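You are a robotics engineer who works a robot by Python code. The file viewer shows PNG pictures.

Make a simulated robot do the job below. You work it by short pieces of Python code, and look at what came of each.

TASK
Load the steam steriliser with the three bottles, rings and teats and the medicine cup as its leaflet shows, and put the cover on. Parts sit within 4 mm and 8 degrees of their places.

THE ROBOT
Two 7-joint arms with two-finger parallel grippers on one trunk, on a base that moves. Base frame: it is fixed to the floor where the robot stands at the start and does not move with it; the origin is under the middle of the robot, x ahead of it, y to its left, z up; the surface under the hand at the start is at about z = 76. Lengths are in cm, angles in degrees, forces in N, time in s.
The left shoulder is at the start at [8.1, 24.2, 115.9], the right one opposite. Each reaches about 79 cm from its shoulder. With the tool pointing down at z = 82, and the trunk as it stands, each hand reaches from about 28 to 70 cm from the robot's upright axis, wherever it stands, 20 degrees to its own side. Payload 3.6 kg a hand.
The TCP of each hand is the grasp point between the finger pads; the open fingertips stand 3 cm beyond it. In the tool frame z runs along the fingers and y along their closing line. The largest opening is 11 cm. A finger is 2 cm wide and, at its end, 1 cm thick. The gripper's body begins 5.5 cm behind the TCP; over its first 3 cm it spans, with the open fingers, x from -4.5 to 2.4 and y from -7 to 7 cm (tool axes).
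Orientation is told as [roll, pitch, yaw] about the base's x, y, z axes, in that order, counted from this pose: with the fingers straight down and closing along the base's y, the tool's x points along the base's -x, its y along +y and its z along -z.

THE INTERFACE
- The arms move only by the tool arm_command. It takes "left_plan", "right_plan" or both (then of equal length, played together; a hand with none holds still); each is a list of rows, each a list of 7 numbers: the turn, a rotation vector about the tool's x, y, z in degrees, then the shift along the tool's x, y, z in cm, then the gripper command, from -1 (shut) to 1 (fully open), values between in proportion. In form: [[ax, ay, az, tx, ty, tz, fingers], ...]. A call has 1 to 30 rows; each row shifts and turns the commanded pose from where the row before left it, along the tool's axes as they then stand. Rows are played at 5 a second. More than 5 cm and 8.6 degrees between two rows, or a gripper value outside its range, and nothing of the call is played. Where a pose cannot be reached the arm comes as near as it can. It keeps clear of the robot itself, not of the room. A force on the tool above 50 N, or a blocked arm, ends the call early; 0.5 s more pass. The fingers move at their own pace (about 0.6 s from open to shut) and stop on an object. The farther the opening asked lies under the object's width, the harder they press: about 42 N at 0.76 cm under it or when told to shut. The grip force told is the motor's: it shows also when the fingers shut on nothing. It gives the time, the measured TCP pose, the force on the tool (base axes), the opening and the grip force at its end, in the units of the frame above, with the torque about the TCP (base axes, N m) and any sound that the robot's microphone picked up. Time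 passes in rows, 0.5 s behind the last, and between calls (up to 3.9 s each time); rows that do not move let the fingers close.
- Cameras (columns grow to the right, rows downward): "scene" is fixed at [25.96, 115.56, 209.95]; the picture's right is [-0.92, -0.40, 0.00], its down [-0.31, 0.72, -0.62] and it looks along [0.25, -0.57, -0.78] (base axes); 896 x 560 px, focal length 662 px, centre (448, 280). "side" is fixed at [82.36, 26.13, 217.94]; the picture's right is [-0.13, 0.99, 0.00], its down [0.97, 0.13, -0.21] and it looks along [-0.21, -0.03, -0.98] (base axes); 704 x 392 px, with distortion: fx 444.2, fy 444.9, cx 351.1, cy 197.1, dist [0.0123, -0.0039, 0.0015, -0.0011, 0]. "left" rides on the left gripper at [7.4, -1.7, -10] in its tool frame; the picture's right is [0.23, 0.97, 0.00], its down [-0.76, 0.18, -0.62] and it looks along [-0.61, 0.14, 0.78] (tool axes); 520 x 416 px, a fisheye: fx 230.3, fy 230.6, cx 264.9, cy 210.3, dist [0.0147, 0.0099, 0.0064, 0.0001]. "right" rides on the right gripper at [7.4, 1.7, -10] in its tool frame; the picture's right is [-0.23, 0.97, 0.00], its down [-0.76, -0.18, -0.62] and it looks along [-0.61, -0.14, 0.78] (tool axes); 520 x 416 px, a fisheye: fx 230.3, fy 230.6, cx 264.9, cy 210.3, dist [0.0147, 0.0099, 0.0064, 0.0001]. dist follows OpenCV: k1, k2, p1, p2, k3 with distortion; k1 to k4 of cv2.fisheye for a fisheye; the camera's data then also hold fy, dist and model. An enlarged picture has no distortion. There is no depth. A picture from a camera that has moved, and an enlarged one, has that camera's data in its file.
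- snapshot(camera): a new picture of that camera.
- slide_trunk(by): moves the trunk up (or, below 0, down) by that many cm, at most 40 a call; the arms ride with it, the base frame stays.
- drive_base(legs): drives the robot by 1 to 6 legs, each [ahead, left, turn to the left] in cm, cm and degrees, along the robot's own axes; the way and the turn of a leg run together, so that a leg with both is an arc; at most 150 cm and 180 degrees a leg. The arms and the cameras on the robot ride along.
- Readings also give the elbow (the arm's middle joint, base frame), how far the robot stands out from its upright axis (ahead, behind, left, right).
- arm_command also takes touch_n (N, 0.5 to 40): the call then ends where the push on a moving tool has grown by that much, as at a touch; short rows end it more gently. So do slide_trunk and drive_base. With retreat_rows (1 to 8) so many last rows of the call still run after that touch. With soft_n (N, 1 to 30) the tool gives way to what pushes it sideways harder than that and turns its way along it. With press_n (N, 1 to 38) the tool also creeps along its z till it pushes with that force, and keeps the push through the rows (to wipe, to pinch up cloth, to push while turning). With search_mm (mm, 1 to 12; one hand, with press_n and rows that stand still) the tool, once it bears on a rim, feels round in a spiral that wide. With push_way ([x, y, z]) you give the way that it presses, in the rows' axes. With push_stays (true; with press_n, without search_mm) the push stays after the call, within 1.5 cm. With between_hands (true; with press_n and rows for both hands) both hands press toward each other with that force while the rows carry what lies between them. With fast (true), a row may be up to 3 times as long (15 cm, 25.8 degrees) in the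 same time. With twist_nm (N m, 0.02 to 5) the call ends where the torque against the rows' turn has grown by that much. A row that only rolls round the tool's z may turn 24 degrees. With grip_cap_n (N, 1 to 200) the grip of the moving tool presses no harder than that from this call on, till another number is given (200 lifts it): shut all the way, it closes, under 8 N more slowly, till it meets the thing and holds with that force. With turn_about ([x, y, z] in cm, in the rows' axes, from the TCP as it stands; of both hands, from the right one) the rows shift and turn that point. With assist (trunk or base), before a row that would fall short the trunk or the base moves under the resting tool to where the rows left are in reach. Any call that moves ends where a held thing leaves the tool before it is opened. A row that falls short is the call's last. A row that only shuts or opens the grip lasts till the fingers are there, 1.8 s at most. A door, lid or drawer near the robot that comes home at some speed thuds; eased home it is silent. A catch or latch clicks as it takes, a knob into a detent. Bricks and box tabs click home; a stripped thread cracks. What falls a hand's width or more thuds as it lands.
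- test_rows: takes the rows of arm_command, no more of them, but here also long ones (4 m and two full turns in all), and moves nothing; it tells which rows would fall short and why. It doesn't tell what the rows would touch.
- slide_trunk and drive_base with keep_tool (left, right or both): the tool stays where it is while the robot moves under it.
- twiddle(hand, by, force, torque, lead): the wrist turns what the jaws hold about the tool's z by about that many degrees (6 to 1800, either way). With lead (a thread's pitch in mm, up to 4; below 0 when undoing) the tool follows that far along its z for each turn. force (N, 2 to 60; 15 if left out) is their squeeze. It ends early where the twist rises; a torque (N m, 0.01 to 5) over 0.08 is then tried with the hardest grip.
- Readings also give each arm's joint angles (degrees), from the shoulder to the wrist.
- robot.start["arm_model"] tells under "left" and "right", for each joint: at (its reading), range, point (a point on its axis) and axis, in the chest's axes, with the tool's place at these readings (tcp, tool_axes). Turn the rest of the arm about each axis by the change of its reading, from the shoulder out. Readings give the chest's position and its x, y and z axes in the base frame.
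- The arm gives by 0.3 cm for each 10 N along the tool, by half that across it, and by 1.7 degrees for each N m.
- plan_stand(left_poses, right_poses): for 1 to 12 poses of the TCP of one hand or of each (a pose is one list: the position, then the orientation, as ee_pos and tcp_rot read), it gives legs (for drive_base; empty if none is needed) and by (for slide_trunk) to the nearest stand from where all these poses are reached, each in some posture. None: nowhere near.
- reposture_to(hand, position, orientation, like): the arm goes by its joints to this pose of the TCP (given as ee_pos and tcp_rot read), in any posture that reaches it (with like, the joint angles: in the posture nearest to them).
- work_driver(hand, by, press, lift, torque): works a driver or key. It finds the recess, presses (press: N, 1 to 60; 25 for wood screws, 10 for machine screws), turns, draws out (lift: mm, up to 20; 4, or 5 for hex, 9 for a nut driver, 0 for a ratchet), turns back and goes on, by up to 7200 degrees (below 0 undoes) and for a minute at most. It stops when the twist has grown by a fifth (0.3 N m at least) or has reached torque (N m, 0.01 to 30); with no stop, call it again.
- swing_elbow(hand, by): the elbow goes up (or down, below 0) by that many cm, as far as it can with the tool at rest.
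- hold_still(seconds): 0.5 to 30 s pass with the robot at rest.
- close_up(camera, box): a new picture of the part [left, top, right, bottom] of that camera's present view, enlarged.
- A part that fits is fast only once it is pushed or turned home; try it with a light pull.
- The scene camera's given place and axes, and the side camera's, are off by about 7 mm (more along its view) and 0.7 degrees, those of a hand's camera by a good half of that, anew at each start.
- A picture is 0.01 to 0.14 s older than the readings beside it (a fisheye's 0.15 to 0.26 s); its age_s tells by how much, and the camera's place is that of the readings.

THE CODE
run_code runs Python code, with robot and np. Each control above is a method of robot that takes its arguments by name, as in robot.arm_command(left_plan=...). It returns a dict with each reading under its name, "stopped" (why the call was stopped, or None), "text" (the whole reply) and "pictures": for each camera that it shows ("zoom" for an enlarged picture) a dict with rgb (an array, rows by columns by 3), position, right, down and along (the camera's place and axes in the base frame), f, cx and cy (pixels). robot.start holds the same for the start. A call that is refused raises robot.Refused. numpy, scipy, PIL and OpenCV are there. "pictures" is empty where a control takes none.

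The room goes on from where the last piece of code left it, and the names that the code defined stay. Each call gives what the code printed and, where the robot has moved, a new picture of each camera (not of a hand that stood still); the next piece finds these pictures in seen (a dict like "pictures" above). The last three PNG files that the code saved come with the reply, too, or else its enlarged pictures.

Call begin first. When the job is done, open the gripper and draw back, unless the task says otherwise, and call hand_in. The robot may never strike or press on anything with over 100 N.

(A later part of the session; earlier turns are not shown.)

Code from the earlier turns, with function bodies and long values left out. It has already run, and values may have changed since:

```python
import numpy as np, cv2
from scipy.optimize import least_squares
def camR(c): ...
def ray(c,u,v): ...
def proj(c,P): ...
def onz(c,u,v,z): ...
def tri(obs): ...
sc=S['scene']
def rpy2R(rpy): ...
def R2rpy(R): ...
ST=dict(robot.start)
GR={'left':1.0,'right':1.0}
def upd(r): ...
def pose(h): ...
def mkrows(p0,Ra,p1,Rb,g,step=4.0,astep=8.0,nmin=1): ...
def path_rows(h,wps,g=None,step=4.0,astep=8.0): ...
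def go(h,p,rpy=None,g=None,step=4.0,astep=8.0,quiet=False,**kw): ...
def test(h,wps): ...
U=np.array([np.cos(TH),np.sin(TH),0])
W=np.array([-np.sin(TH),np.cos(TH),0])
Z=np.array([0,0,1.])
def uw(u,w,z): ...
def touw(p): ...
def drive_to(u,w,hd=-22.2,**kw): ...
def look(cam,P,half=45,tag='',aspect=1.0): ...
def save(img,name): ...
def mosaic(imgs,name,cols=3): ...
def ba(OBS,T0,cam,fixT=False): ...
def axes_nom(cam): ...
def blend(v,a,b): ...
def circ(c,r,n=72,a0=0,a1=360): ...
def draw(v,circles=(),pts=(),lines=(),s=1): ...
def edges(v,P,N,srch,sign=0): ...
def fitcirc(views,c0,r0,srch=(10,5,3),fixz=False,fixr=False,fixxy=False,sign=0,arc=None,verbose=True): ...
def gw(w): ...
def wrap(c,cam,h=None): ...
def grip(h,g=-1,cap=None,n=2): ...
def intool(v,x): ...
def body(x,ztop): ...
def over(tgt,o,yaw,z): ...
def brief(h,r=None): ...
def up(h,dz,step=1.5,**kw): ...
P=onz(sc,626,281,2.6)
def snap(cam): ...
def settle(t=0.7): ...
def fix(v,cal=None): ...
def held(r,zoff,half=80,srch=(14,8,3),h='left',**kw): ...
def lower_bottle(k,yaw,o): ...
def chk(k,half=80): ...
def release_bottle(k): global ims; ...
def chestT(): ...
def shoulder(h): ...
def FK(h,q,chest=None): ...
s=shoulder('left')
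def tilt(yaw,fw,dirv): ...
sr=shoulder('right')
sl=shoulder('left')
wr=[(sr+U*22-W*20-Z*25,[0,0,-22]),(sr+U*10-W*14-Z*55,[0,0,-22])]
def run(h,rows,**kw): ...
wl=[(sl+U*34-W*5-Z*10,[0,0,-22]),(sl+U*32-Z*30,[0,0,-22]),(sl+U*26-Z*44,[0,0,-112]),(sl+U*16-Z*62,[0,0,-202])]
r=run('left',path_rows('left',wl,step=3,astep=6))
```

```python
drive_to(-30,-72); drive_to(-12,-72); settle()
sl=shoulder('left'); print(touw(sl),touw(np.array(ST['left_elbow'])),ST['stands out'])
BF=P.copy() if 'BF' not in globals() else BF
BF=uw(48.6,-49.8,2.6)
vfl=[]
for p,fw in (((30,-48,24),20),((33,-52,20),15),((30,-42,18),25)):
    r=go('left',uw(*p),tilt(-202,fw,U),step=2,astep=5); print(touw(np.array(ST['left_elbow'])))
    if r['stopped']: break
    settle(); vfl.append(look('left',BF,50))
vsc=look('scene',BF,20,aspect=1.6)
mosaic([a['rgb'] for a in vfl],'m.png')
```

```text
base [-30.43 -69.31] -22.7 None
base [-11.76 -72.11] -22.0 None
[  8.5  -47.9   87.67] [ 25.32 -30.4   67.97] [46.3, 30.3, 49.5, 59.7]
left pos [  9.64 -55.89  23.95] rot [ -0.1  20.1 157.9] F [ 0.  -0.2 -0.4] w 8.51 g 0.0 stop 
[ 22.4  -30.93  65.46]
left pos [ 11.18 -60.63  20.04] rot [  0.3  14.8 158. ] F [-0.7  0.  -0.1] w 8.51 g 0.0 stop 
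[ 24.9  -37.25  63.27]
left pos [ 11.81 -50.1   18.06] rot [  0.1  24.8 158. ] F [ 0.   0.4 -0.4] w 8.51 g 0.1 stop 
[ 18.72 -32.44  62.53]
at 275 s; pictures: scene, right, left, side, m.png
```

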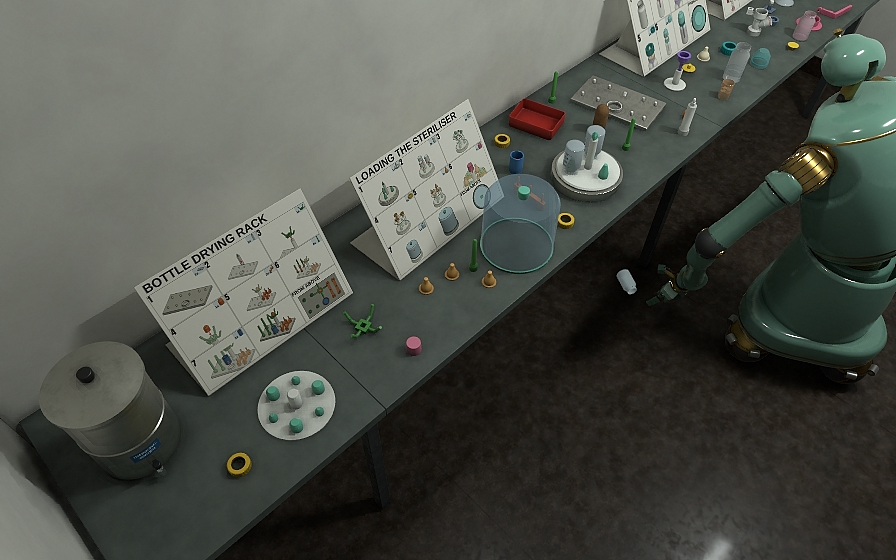

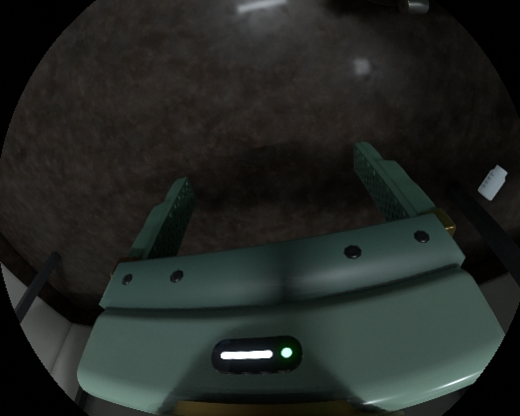

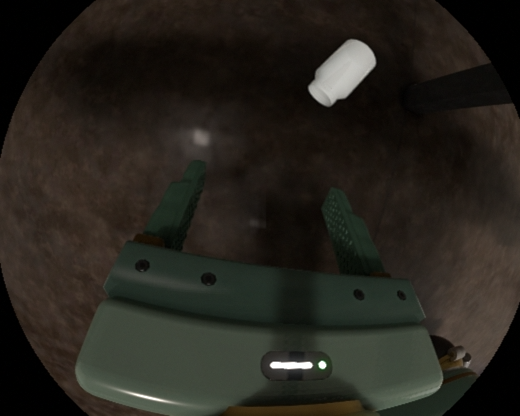

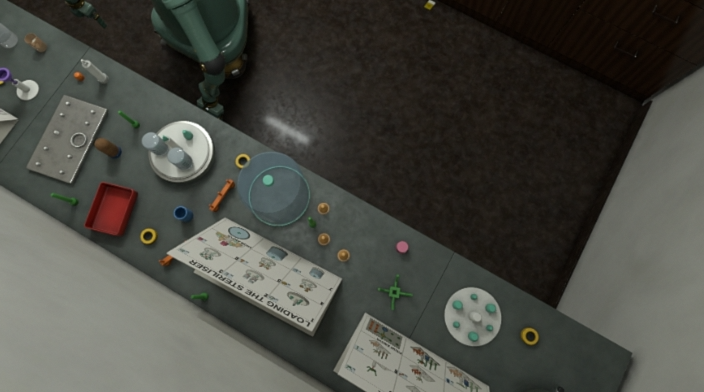

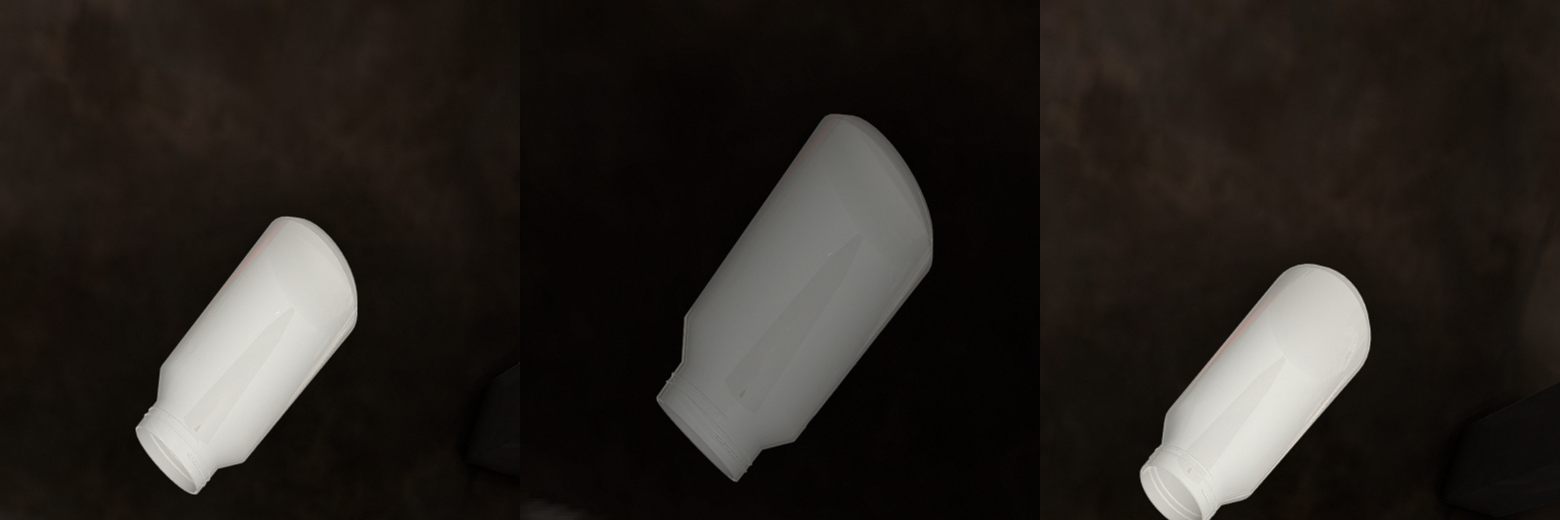

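```python
def sdpoly(Q,V):
    d=np.full(Q.shape[:-1],1e9); ins=np.zeros(Q.shape[:-1],bool)
    for i in range(len(V)):
        a,b=V[i],V[(i+1)%len(V)]; e=b-a; w=Q-a
        if abs(e[1])>1e-12: ins^=((a[1]>Q[...,1])!=(b[1]>Q[...,1]))&(Q[...,0]<a[0]+e[0]*(Q[...,1]-a[1])/e[1])
        if a[1]<0 and b[1]<0: continue
        t=np.clip((w@e)/(e@e),0,1); d=np.minimum(d,np.linalg.norm(w-t[...,None]*e,axis=-1))
    return np.where(ins,-d,d)
def sil_res(O,D,M,ax,prof):
    V=np.array([[prof[0][0],-5]]+list(prof)+[[prof[-1][0],-5]],float)
    c=M+ax*(prof[0][0]+prof[-1][0])/2; t0=((c-O)*D).sum(1); L=(prof[-1][0]-prof[0][0])/2+3
    def f(T):
        X=O[:,None]+T[...,None]*D[:,None]-M; s=X@ax; rho=np.linalg.norm(X-s[...,None]*ax,axis=-1); return sdpoly(np.stack([s,rho],-1),V)
    T=t0[:,None]+np.linspace(-L,L,61)[None]; d=f(T); tb=T[np.arange(len(T)),d.argmin(1)]
    T=tb[:,None]+np.linspace(-L/30,L/30,21)[None]; return f(T).min(1)
def contour(mask,n=80):
    cs,_=cv2.findContours(mask.astype(np.uint8),cv2.RETR_EXTERNAL,cv2.CHAIN_APPROX_NONE); c=max(cs,key=cv2.contourArea)[:,0].astype(float)
    H,Wd=mask.shape; c=c[(c[:,0]>1)&(c[:,0]<Wd-2)&(c[:,1]>1)&(c[:,1]<H-2)]; return c[::max(1,len(c)//n)]
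def rays(v,pts):
    c=fix(v); r=[ray(c,*q) for q in pts]; return np.array([a for a,b in r]),np.array([b for a,b in r])
def brightmask(v):
    g=cv2.cvtColor(v['rgb'],cv2.COLOR_RGB2GRAY); t,m=cv2.threshold(g,0,1,cv2.THRESH_OTSU); return m
OD=[rays(v,contour(brightmask(v))) for v in vfl]; O=np.vstack([a for a,b in OD]); D=np.vstack([b for a,b in OD])
def axv(az,el): az,el=np.radians([az,el]); return np.array([np.cos(az)*np.cos(el),np.sin(az)*np.cos(el),np.sin(el)])
def prof_(x): return [(0,x[0]),(x[1],x[0]),(x[2],2.6),(x[3]-0.25,2.6),(x[3],2.4)]
M0,e=tri([(fix(vfl[0]),166,461),(fix(vfl[1]),697-520,440),(fix(vfl[2]),1172-1040,497)]); print(touw(M0),e)
sol=least_squares(lambda x:sil_res(O,D,x[:3],axv(x[3],x[4]),prof_(x[5:])),[*M0,-55,0,1.8,1.6,2.9,9.6],loss='soft_l1',f_scale=0.05,diff_step=1e-3,x_scale=[1,1,1,10,10,1,1,1,1])
print(sol.x,touw(sol.x[:3]),np.abs(sol.fun).mean()); BPROF=prof_(sol.x[5:]); MF=sol.x[:3]; AZ=sol.x[3]
z=look('scene',uw(38,-63,68),45,aspect=1.6)
```

```text
[ 42.41 -48.02   2.34] [0.06, 0.05, 0.09]
[ 21.12 -60.52   2.12 -51.1    0.45   1.91   1.47   2.46   9.52] [ 42.42 -48.05   2.12] 0.02905145560916656
at 275 s; pictures: 457_zoom.png
```

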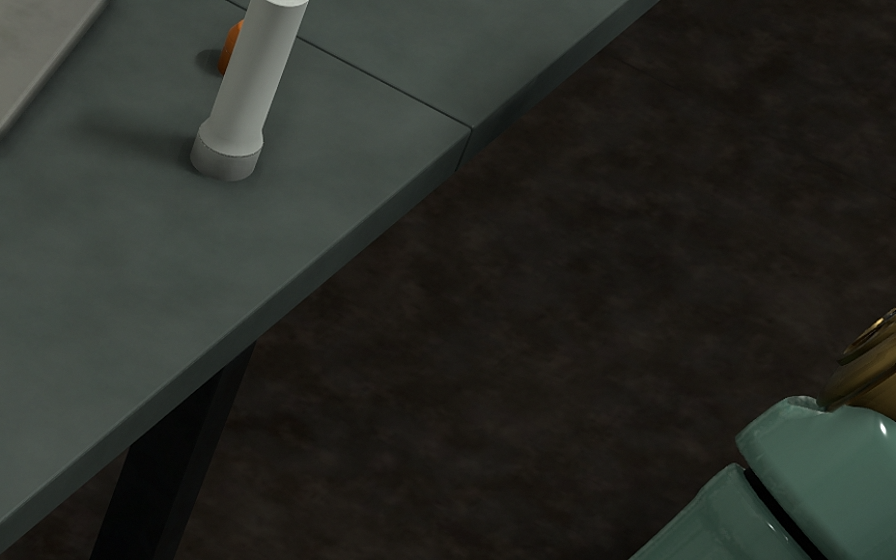

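```python
vw=wrap(seen['left'],'left')
go('left',uw(24,-46,30),[0,0,-202],step=3,astep=5)
drive_to(-28,-58)
r=upd(robot.slide_trunk(by=28)); print(ST['chest position'],r['stopped'])
sl=shoulder('left'); sr=shoulder('right'); print(touw(sl)); brief('left'); brief('right')
z=look('scene',uw(55,-110,80),75,aspect=1.6); save(z['rgb'],'s.png')
z=robot.close_up(camera='scene',box=[760,0,896,85])['pictures']['zoom']; save(z['rgb'],'s2.png')
```

```text
left pos [  4.72 -51.71  30.  ] rot [ -0.3   0.3 158.1] F [ 0.8  0.5 -0.4] w 8.51 g 0.2 stop 
base [-28.31 -58.14] -22.6 None
[-42.24, -45.47, 116.45] None
[-19.92 -33.88 116.14]
left pos [ -5.15 -32.82  58.05] rot [ -0.4   0.1 157.7] F [ 0.  -0.3  0.3] w 8.51 g 0.0 stop 
right pos [-34.46 -89.9   60.65] rot [  0.    0.1 -22.2] F [-0.9 -0.8  0.3] w 10.99 g 0.1 stop
at 283 s; pictures: scene, right, left, side, s.png, s2.png
```

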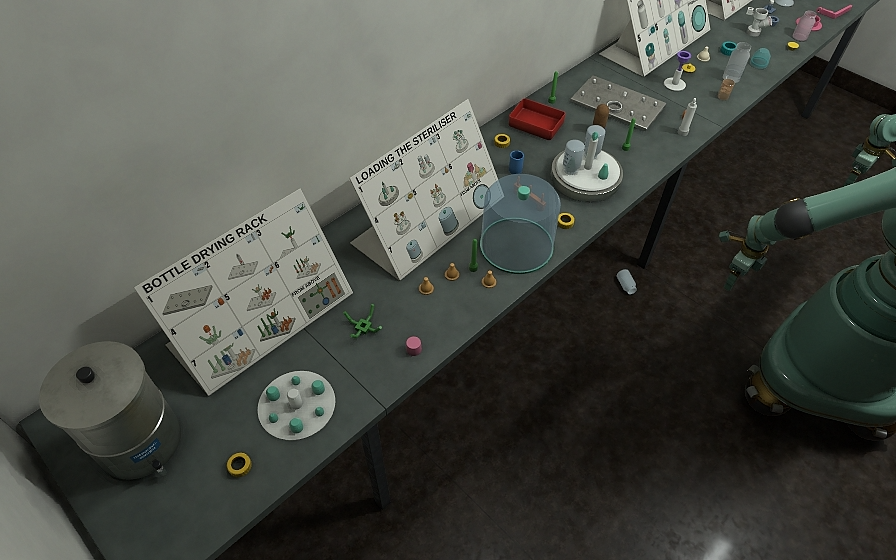

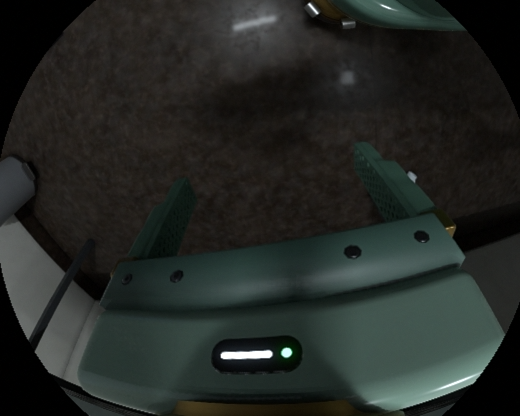

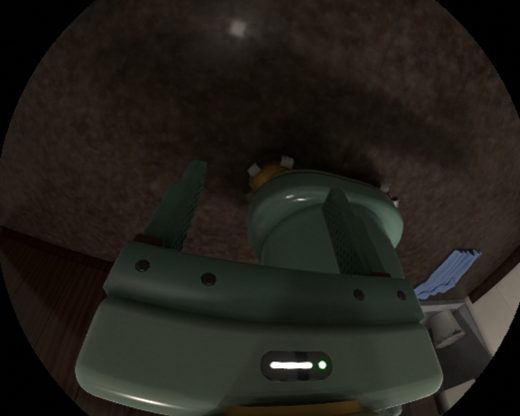

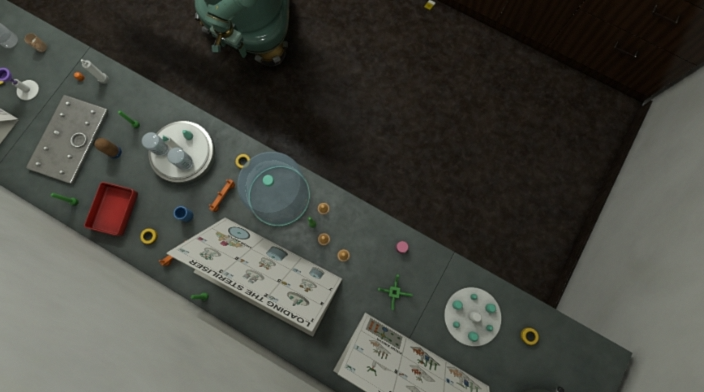

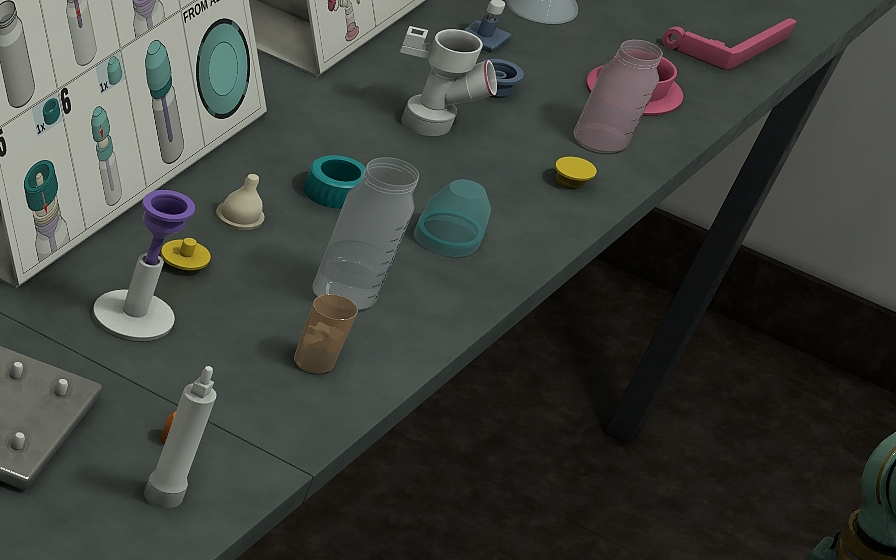

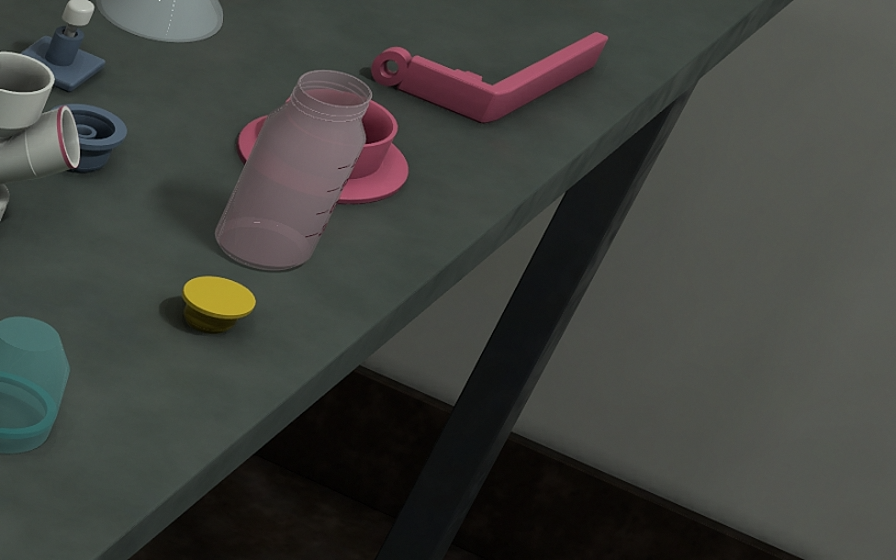

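```python
for nm,q,zz in (('eye',(391,66),77.3),('eye-arm top start',(416,57),77.9),('corner top',(493,88),77.9),('corner bottom',(485,122),76),('end top',(600,34),77.9),('end bottom',(600,57),76),('arm bottom start',(400,88),76),('pink bottle',(265,240),76),('pink disc',(330,150),76.3)):
    print(nm,touw(onz(z,*q,zz)))
print('leg',touw(onz(sc,807,116,0)))
z2=robot.close_up(camera='scene',box=[808,0,868,36])['pictures']['zoom']
```

```text
eye [  51.34 -150.5    77.3 ]
eye-arm top start [  50.47 -151.26   77.9 ]
corner top [  45.81 -151.19   77.9 ]
corner bottom [  45.38 -151.17   76.  ]
end top [  44.19 -161.31   77.9 ]
end bottom [  43.95 -162.81   76.  ]
arm bottom start [  50.53 -151.19   76.  ]
pink bottle [  48.29 -130.61   76.  ]
pink disc [  50.03 -141.41   76.3 ]
leg [  49.18 -204.92    0.  ]
at 283 s; pictures: 465_zoom.png
```

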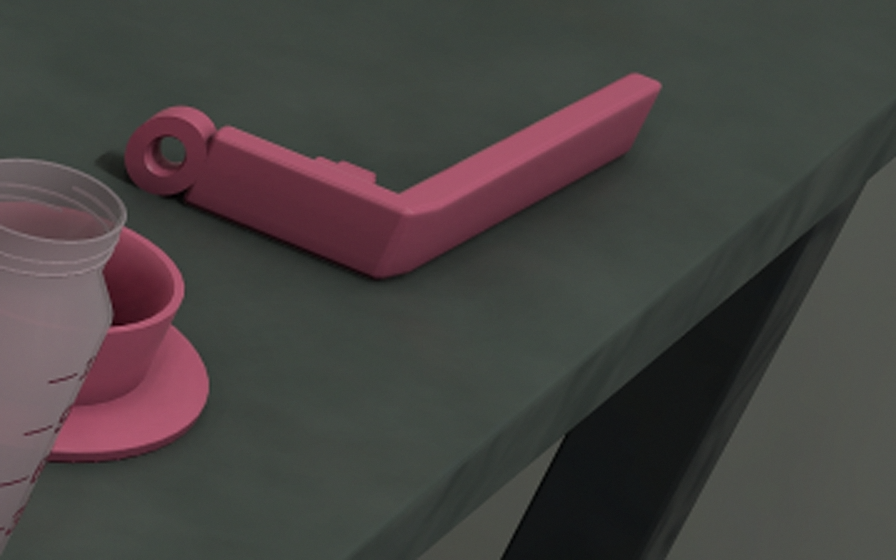

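```python
wl=[(sl+U*28-Z*40,[0,0,-112]),(sl+U*36-Z*22,[0,0,-22]),(sl+U*36-W*8-Z*8,[0,0,-22])]
wr=[(sr+U*30-W*6-Z*35,[0,0,-22]),(sr+U*34-Z*8,[0,0,-22])]
test('left',wl); test('right',wr)
r=run('left',path_rows('left',wl,step=4,astep=7)); brief('left',r); print(ST['left_joint angles'],touw(np.array(ST['left_elbow'])))
r=run('right',path_rows('right',wr,step=4,astep=7)); brief('right',r); print(ST['right_joint angles'],touw(np.array(ST['right_elbow'])))
drive_to(-3,-85); settle(); print(ST['stands out'])
go('right',shoulder('right')+U*28-W*14-Z*6,tilt(-22,40,-W),step=4,astep=7); settle()
```

```text
every row is in reach
every row is in reach
left pos [ -0.87 -44.55 108.07] rot [ -0.3  -0.1 -22. ] F [-0.3 -0.4  0.6] w 8.51 g 0.0 stop 
[121.5, 41.8, -96.5, 112.6, 144.2, -111.0, 106.5] [  3.15 -15.08 125.45]
right pos [-18.25 -81.19 107.98] rot [ -0.1   0.2 -22.2] F [ 0.3 -0.4 -0.9] w 10.99 g 0.1 stop 
[102.1, 54.0, -71.8, 118.6, 152.9, -136.4, 117.8] [   0.2  -105.87  118.28]
base [ -2.07 -84.6 ] -22.3 None
[49.3, 30.6, 49.2, 54.8]
right pos [ -15.2  -126.51  110.46] rot [-40.    0.3 -21.9] F [ 0.4 -0.4 -0.5] w 10.99 g 0.1 stop
at 301 s; pictures: scene, right, left, side
```

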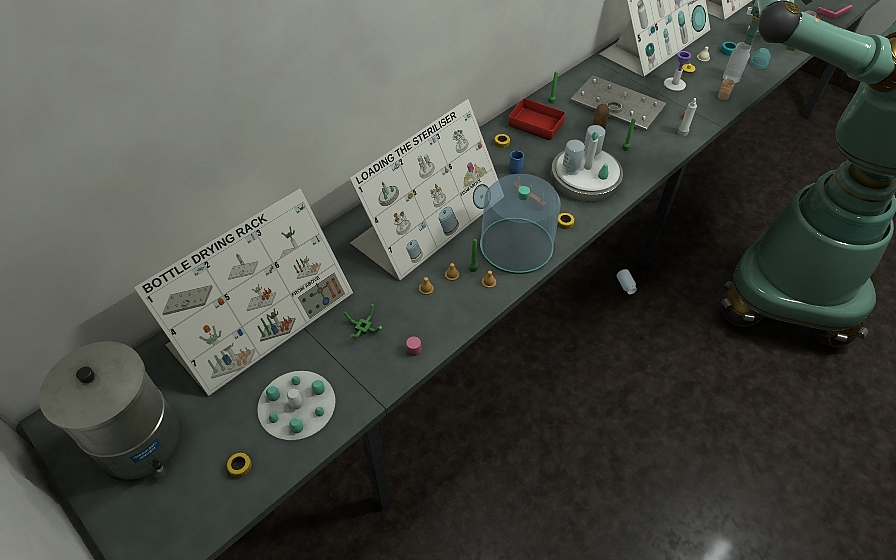

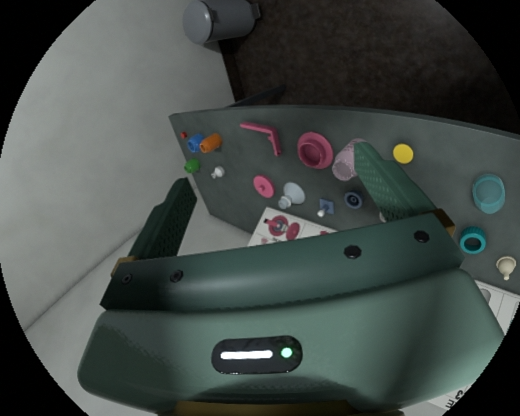

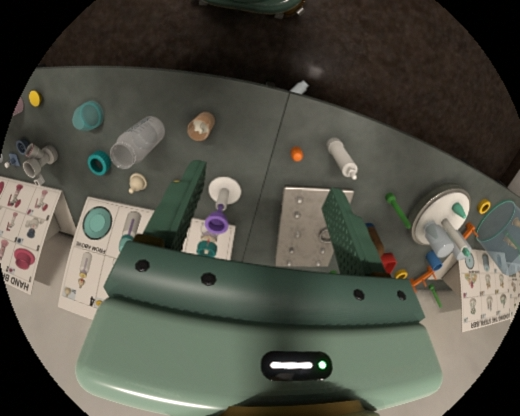

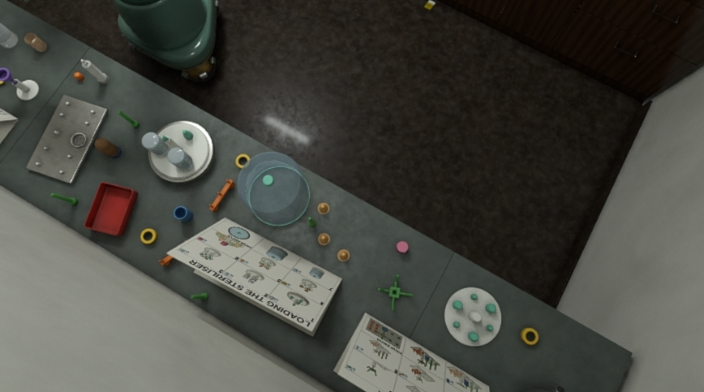

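```python
vA=wrap(seen['right'],'right')
for nm,q,zz in (('bin pedal',(262,10),0),('bin base near',(245,34),0),('wall base',(238,85),0),('table corner',(170,115),76),('lever end',(242,126),77),('lever corner',(273,129),77),('eye',(279,153),77),('orange',(207,145),78),('blue',(196,144),78),('pink flat',(263,186),76)): print(nm,touw(onz(fix(vA),*q,zz)))
go('right',shoulder('right')+U*28-W*14-Z*6,[0,0,-112],step=4,astep=7); settle()
print(ST['right_joint angles'],ST['stands out'])
```

```text
bin pedal [  -0.64 -207.73    0.  ]
bin base near [  10.34 -225.45    0.  ]
wall base [  43.98 -244.49   -0.  ]
table corner [  38.9 -204.7   76. ]
lever end [  43.72 -162.25   77.  ]
lever corner [  44.18 -151.46   77.  ]
eye [  50.74 -151.23   77.  ]
orange [  50.5  -181.49   78.  ]
blue [  50.55 -188.68   78.  ]
pink flat [  64.16 -161.58   76.  ]
right pos [ -15.41 -126.41  110.32] rot [  -0.9   -0.8 -109.7] F [ 0.8  1.  -0.7] w 10.99 g 0.0 stop 
[165.6, 78.4, -135.9, 122.7, 154.8, -127.0, 173.6] [49.3, 30.6, 49.2, 61.5]
at 304 s; pictures: scene, right, side
```

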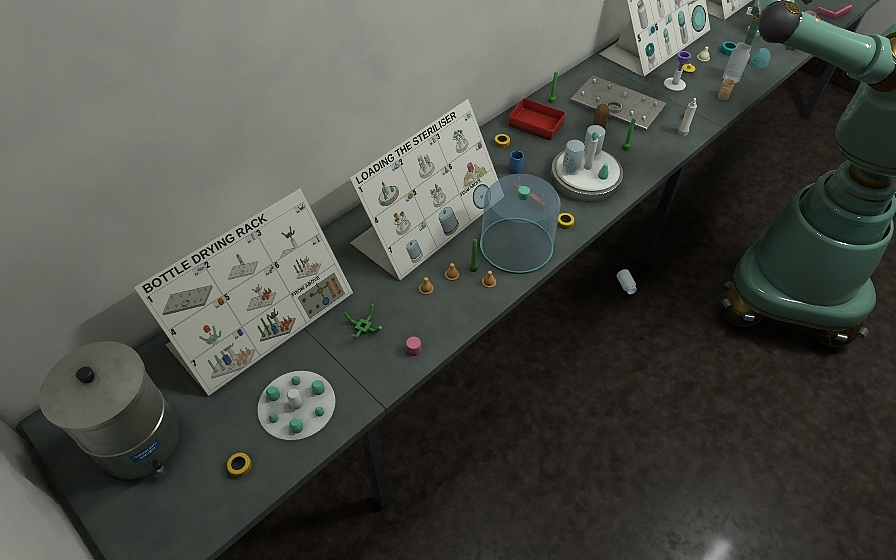

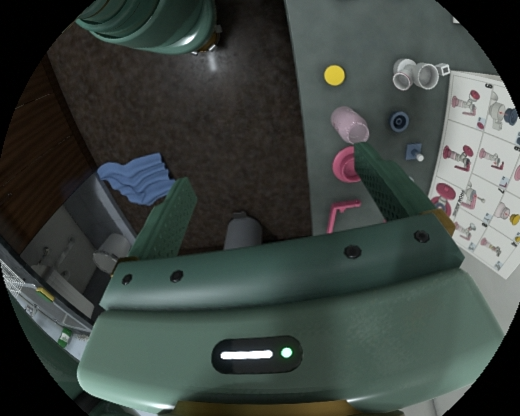

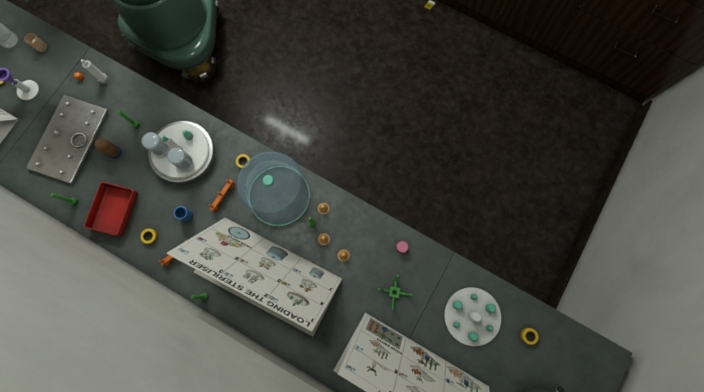

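```python
vB=wrap(seen['right'],'right')
cl=np.array([touw(onz(fix(vB),*q,0)) for q in ((160,153),(174,182),(145,207),(99,170),(166,165))]); print(cl)
print('pedal',touw(onz(fix(vB),239,211,0)))
go('right',shoulder('right')+U*30+W*2-Z*4,[0,0,-22],step=4,astep=7); print(ST['stands out'],ST['right_joint angles'])
if cl[:,0].max()<-30:
    drive_to(5,-130); drive_to(5,-163); settle(); print(ST['stands out'])
    LV=uw(45,-156,77); vlv=[]
    for p,y in (((46,-152,104),-22),((44,-158,100),-112),((44,-160,96),-60)):
        r=go('left',uw(*p),[0,0,y],step=3)
        if r['stopped']: break
        settle(); vlv.append(look('left',LV,55))
    mosaic([a['rgb'] for a in vlv],'m.png')
```

```text
[[ -39.23 -157.16    0.  ]
 [ -38.5  -178.96    0.  ]
 [ -71.26 -194.16    0.  ]
 [ -93.44 -155.94    0.  ]
 [ -38.72 -165.93    0.  ]]
pedal [  -2.17 -210.24    0.  ]
right pos [  -7.42 -112.48  112.65] rot [  0.1   0.3 -21.9] F [ 0.6 -0.8  0.2] w 10.99 g 0.0 stop 
[49.3, 30.6, 49.2, 54.3] [138.9, 53.5, -104.5, 123.1, 156.2, -113.4, 104.3]
base [   4.69 -130.76] -22.2 None
base [   5.43 -163.25] -22.0 None
[49.3, 31.1, 49.2, 54.4]
left pos [ -14.63 -158.35  103.95] rot [ -0.1  -0.1 -21.7] F [ 0.1  0.4 -0.1] w 8.51 g 0.0 stop 
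left pos [ -18.95 -162.93   99.99] rot [  -0.1    0.1 -112. ] F [-0.5 -0.1 -0.7] w 8.51 g 0.0 stop 
left pos [ -19.93 -164.48   95.91] rot [  0.2   0.  -60.2] F [ 0.9 -0.3  0.6] w 8.51 g 0.0 stop
at 323 s; pictures: scene, right, left, side, m.png
```

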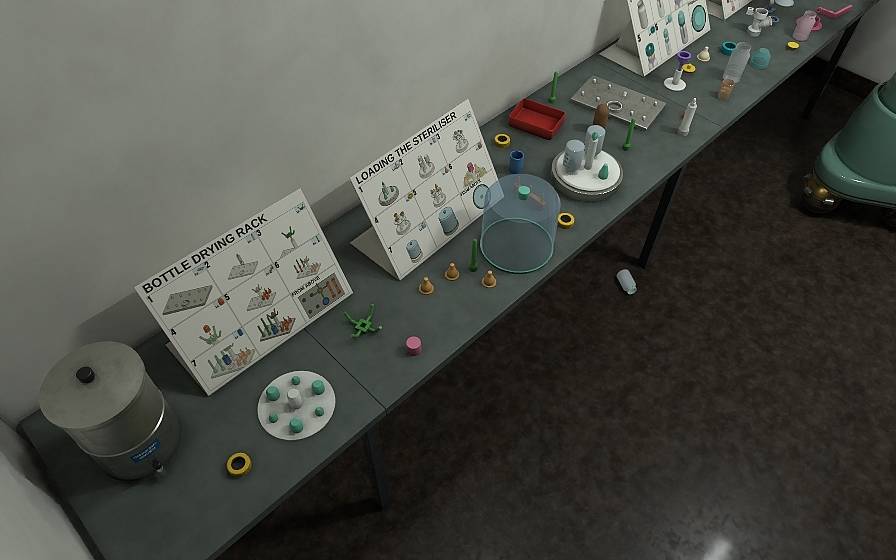

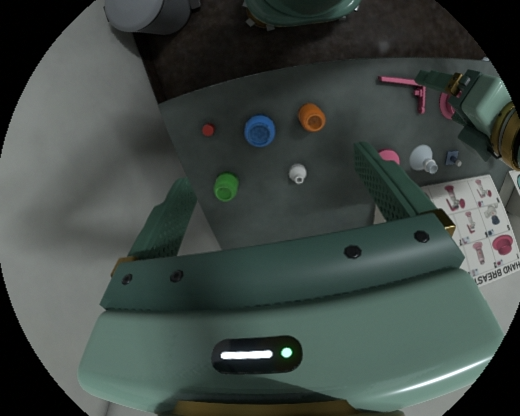

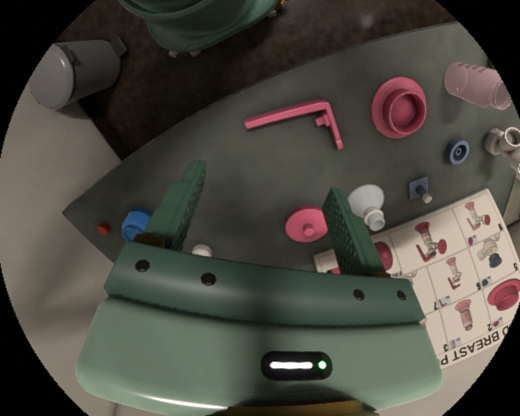

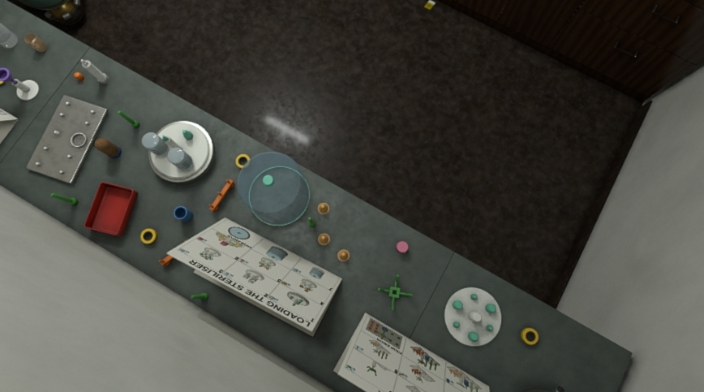

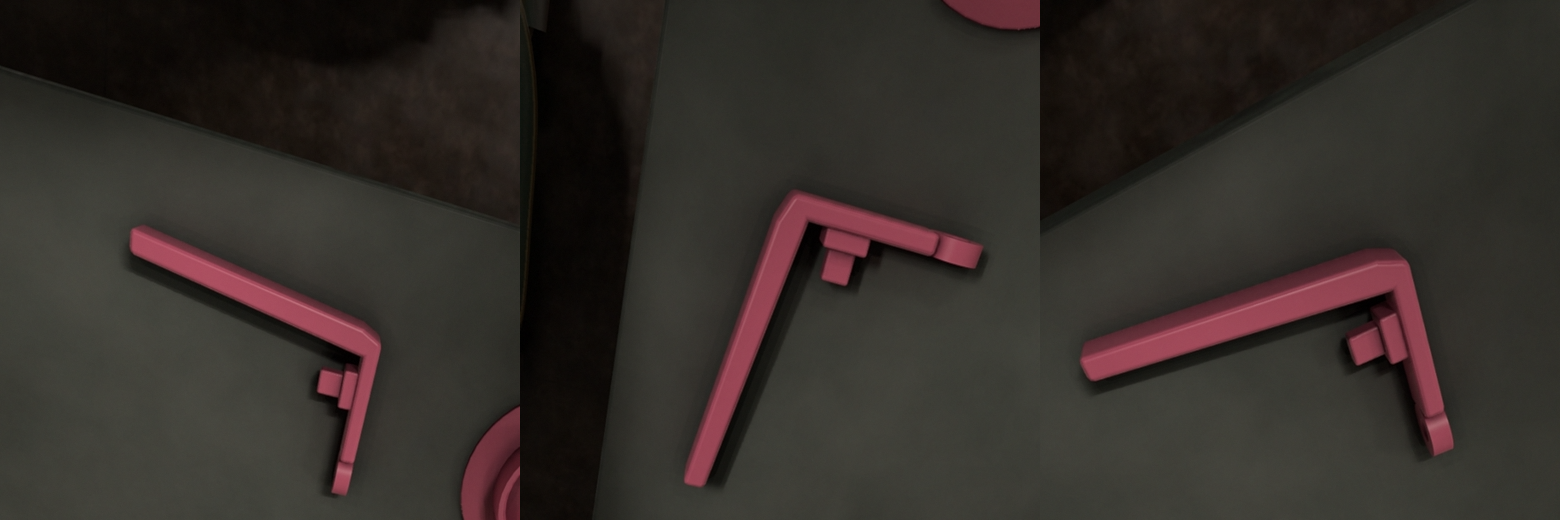

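```python
def T3(vs_,qs): 
    p,e=tri([(fix(v),q[0]%520,q[1]%520) for v,q in zip(vs_,qs) if q is not None]); return p,e
LP={}
for nm,qs in {'end top':[(134,245),(694,484),(1090,369)],'corner top outer':[(380,349),(796,193),(1408,264)],'corner inner':[(363,357),(807,221),(1395,290)],'arm end top':[(345,461),(935,246),(1434,415)],'eye tip':[(340,493),(979,258),(1444,452)],'lug top end':[(319,385),(834,283),(1356,351)],'lug base edge':[(345,408),(866,251),(1399,361)]}.items():
    p,e=T3(vlv,qs); LP[nm]=p; print(nm,touw(p),e)
```

```text
end top [  43.27 -162.18   78.34] [0.04, 0.11, 0.13]
corner top outer [  44.57 -151.71   78.13] [0.03, 0.03, 0.05]
corner inner [  45.07 -152.35   78.37] [0.04, 0.1, 0.09]
arm end top [  49.68 -152.06   78.04] [0.07, 0.08, 0.05]
eye tip [  51.34 -151.99   77.79] [0.1, 0.16, 0.07]
lug top end [  46.67 -153.95   77.74] [0.06, 0.11, 0.16]
lug base edge [  47.34 -152.69   78.16] [0.08, 0.13, 0.05]
at 323 s; pictures: none, as the robot has not moved
```

```python
print('wheel rel',touw(onz(sc,745,342,8))-[-11.76,-72.11,0], touw(onz(sc,735,360,0))-[-11.76,-72.11,0],touw(onz(sc,724,338,6))-[-11.76,-72.11,0])
def pinkmask(v):
    a=v['rgb'].astype(int); return (a[...,0]-a[...,1]>25)
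# lever as boxes: fit centre line of top faces at z=78.2
for v,qs in zip(vlv,[[(134,245),(360,346),(368,365),(346,455)],[(694,484),(796,215),(815,208),(932,243)],[(1090,369),(1385,280),(1404,295),(1433,410)]]):
    print([touw(onz(fix(v),q[0]%520,q[1],78.2))[:2] for q in qs])
def Rzy(zv,yv):
    zv=np.array(zv,float); zv/=np.linalg.norm(zv); yv=np.array(yv,float); yv=yv-zv*(yv@zv); yv/=np.linalg.norm(yv); return np.stack([np.cross(yv,zv),yv,zv],1)
go('left',uw(42,-128,110),[0,0,-112],step=4); print(ST['left_joint angles'])
GP=uw(43.85,-158.3,79.4)
HO=uw(50,-158,97)
test('right',[(GP+Z*22,[0,0,59.1]),(GP,[0,0,59.1]),(GP+Z*18,[0,0,59.1]),(HO,Rzy(W,-Z))])
test('left',[(HO+Z*20-U*6,[0,0,-112]),(HO+Z*8-U*6,[0,0,-112])])
```

```text
wheel rel [11.43 19.01  8.  ] [10.67 22.07  0.  ] [17.95 21.28  6.  ]
[array([  43.32, -162.2 ]), array([  44.68, -152.58]), array([  45.32, -152.07]), array([  49.28, -152.11])]
[array([  43.33, -162.32]), array([  44.76, -152.34]), array([  45.33, -151.99]), array([  49.58, -152.01])]
[array([  43.2 , -162.11]), array([  44.65, -152.46]), array([  45.34, -152.03]), array([  49.39, -152.03])]
left pos [  -9.28 -134.5   110.09] rot [   0.    -0.2 -111.7] F [-0.4 -0.3 -0.8] w 8.51 g 0.0 stop 
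[111.4, 77.2, -76.9, 123.4, 160.4, -139.8, 13.5]
every row is in reach
every row is in reach
at 326 s; pictures: scene, left, side
```

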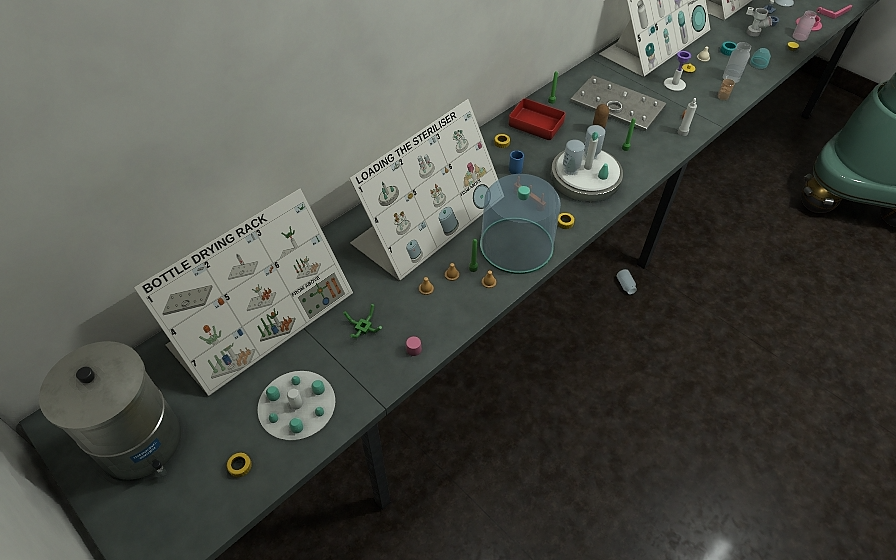

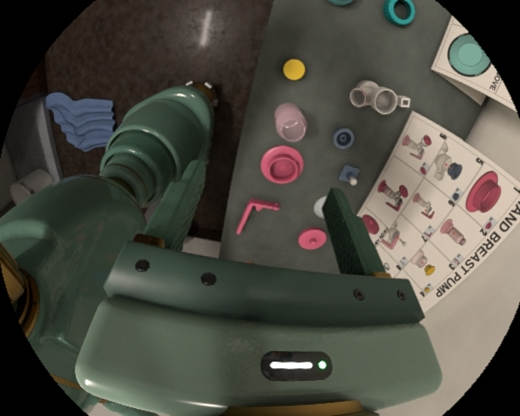

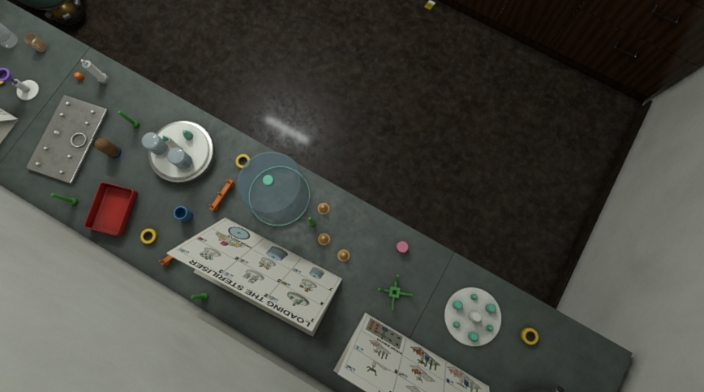

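```python
YR=59.5
go('right',GP+Z*24,[0,0,YR],g=gw(3.2),step=4,astep=7)
go('right',GP+Z*5,[0,0,YR],step=2.5); settle()
vr1=look('right',uw(44.5,-156,77.5),70)
vl1=look('left',uw(44.5,-157,80),40)
cl_=[uw(43.28,-162.2,78.2),uw(44.7,-152.45,78.2),uw(45.3,-152.03,78.2),uw(51.3,-152.03,78.2)]
p,R=pose('right'); tips=[p+R@np.array([x,y,3]) for x in(-1,1) for y in(-1.6,1.6)]
mosaic([draw(vr1,lines=[np.array(cl_)],pts=tips),draw(vl1,lines=[np.array(cl_)],pts=tips)],'m.png')
```

```text
right pos [ -19.14 -163.23  103.25] rot [ 0.2  0.1 59.4] F [-0.1  0.8 -0.5] w 3.17 g 0.1 stop 
right pos [ -19.32 -163.03   84.51] rot [-0.5  0.  59.3] F [-0.8  0.2  0. ] w 3.17 g 0.0 stop
at 331 s; pictures: scene, right, side, m.png
```

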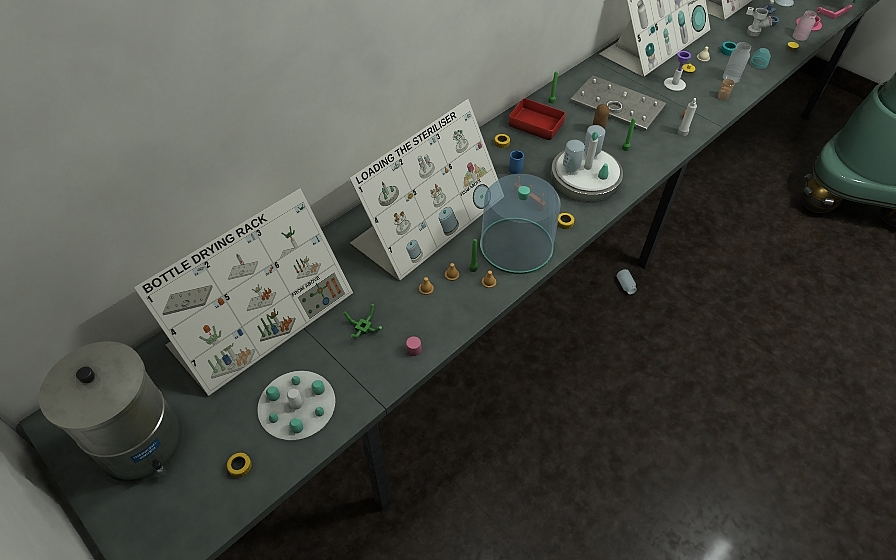

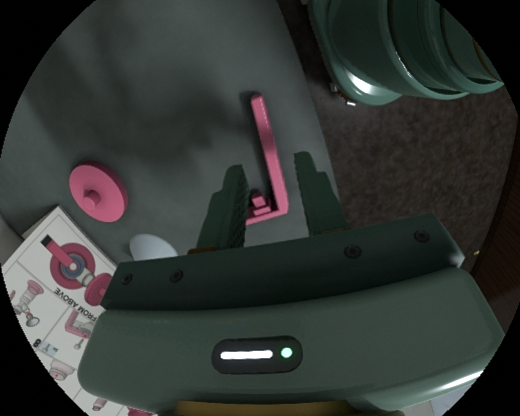

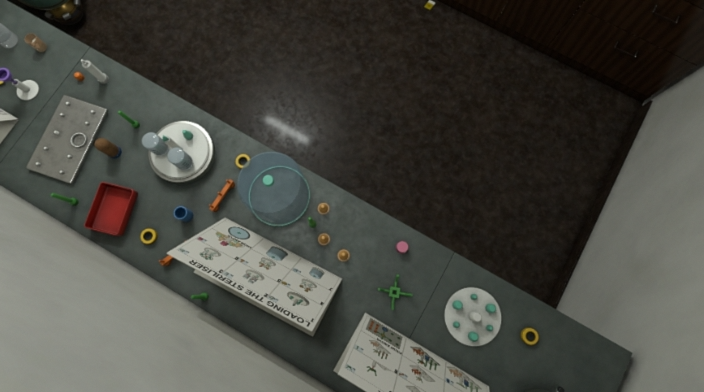

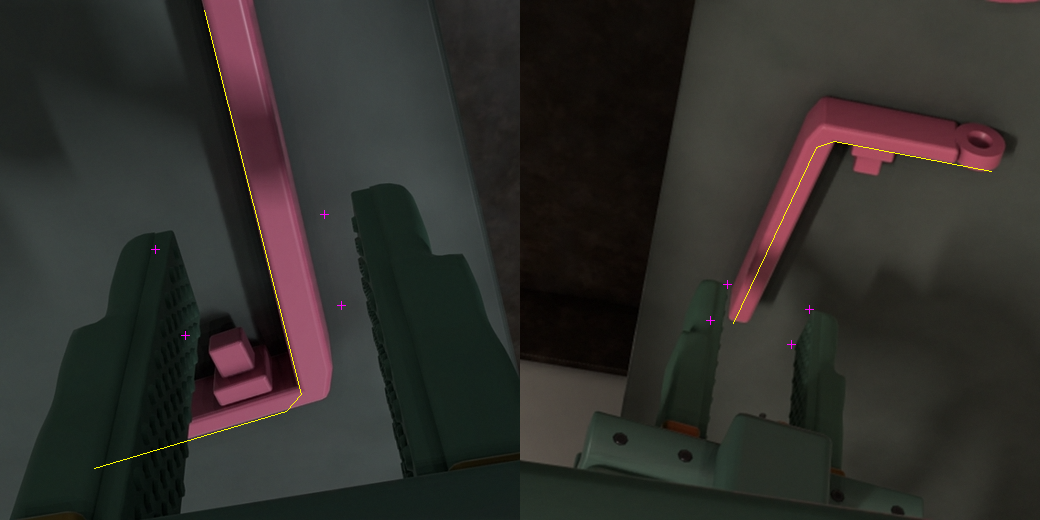

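```python
r=go('right',GP,[0,0,YR],step=0.8,touch_n=4)
if not r['stopped']:
    grip('right',-1,cap=25,n=5); settle(); brief('right')
    PR0,RR0=pose('right')
    up('right',2,0.5); up('right',14,1.5)
    # lever frame at rest: origin = corner of the centre lines, mid height; a along short arm, b toward the long arm's tip
    LO=uw(44.76,-152.04,77.1); La=U.copy(); Lb=-W; Ln=np.cross(La,Lb); LR=np.stack([La,Lb,Ln],1)
    LO_r=RR0.T@(LO-PR0); LR_r=RR0.T@LR
    LRh=np.stack([Z,U,np.cross(Z,U)],1); RH=LRh@LR_r.T; LOh=uw(46,-155,96); PH=LOh-RH@LO_r
    print(touw(PH),R2rpy(RH))
    test('right',[(PH,RH)])
    go('right',PH,RH,step=1.5,astep=5); settle(); print(ST['right_joint angles'],touw(np.array(ST['right_elbow'])))
    v=look('left',LOh+Z*2+U*3,50)
    def lever_lines(O_,R_,n=0): return [np.array([O_+R_@np.array([a,b,n]) for a,b in ((6.6,0),(0,0),(-1.48,10.16))])]
    p,R=pose('right'); save(draw(v,lines=lever_lines(p+R@LO_r,R@LR_r,1.1)+lever_lines(p+R@LO_r,R@LR_r,-1.1)),'m.png')
```

```text
right pos [ -19.09 -163.35   79.29] rot [ 0.1 -0.2 59.7] F [ 0.6  0.2 -0.2] w 3.17 g 0.1 stop 
right pos [ -19.11 -163.31   79.28] rot [ 0.2 -0.2 59.8] F [-3.   1.9 -0.3] w 0.96 g 27.3 stop 
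right pos [ -19.11 -163.31   79.28] rot [ 0.2 -0.2 59.8] F [-2.9  2.1  0.6] w 0.96 g 27.3 stop 
right pos [ -19.22 -163.14   79.46] rot [ 0.1  0.5 59.6] F [ 2.2  2.  -4. ] w 0.96 g 27.1 stop stopped in row 4 (right hand): the force on the tool passed its limit at 66 N (the reading
   > stops so far: 1, the hardest at 66 N
right pos [ -19.24 -163.35   79.89] rot [-0.1  1.1 59.6] F [ 5.8  3.3 -6. ] w 0.96 g 27.2 stop stopped in row 3 (right hand): the force on the tool passed its limit at 68 N (the reading
   > stops so far: 2, the hardest at 68 N
[  52.38 -157.18   95.25] [-89.83  -8.   158.  ]
every row is in reach
right pos [ -19.56 -163.43   80.41] rot [-5.3 -8.1 67.9] F [-0.3 -4.  12.9] w 1.24 g 23.8 stop stopped in row 5 (right hand): the force on the tool passed its limit at 54 N (the reading
   > stops so far: 3, the hardest at 68 N
[75.3, 9.8, -97.1, 101.7, 85.3, -92.3, 34.1] [  41.65 -190.    103.06]
at 342 s; hardest force stop 68 N; pictures: scene, right, side, m.png
```

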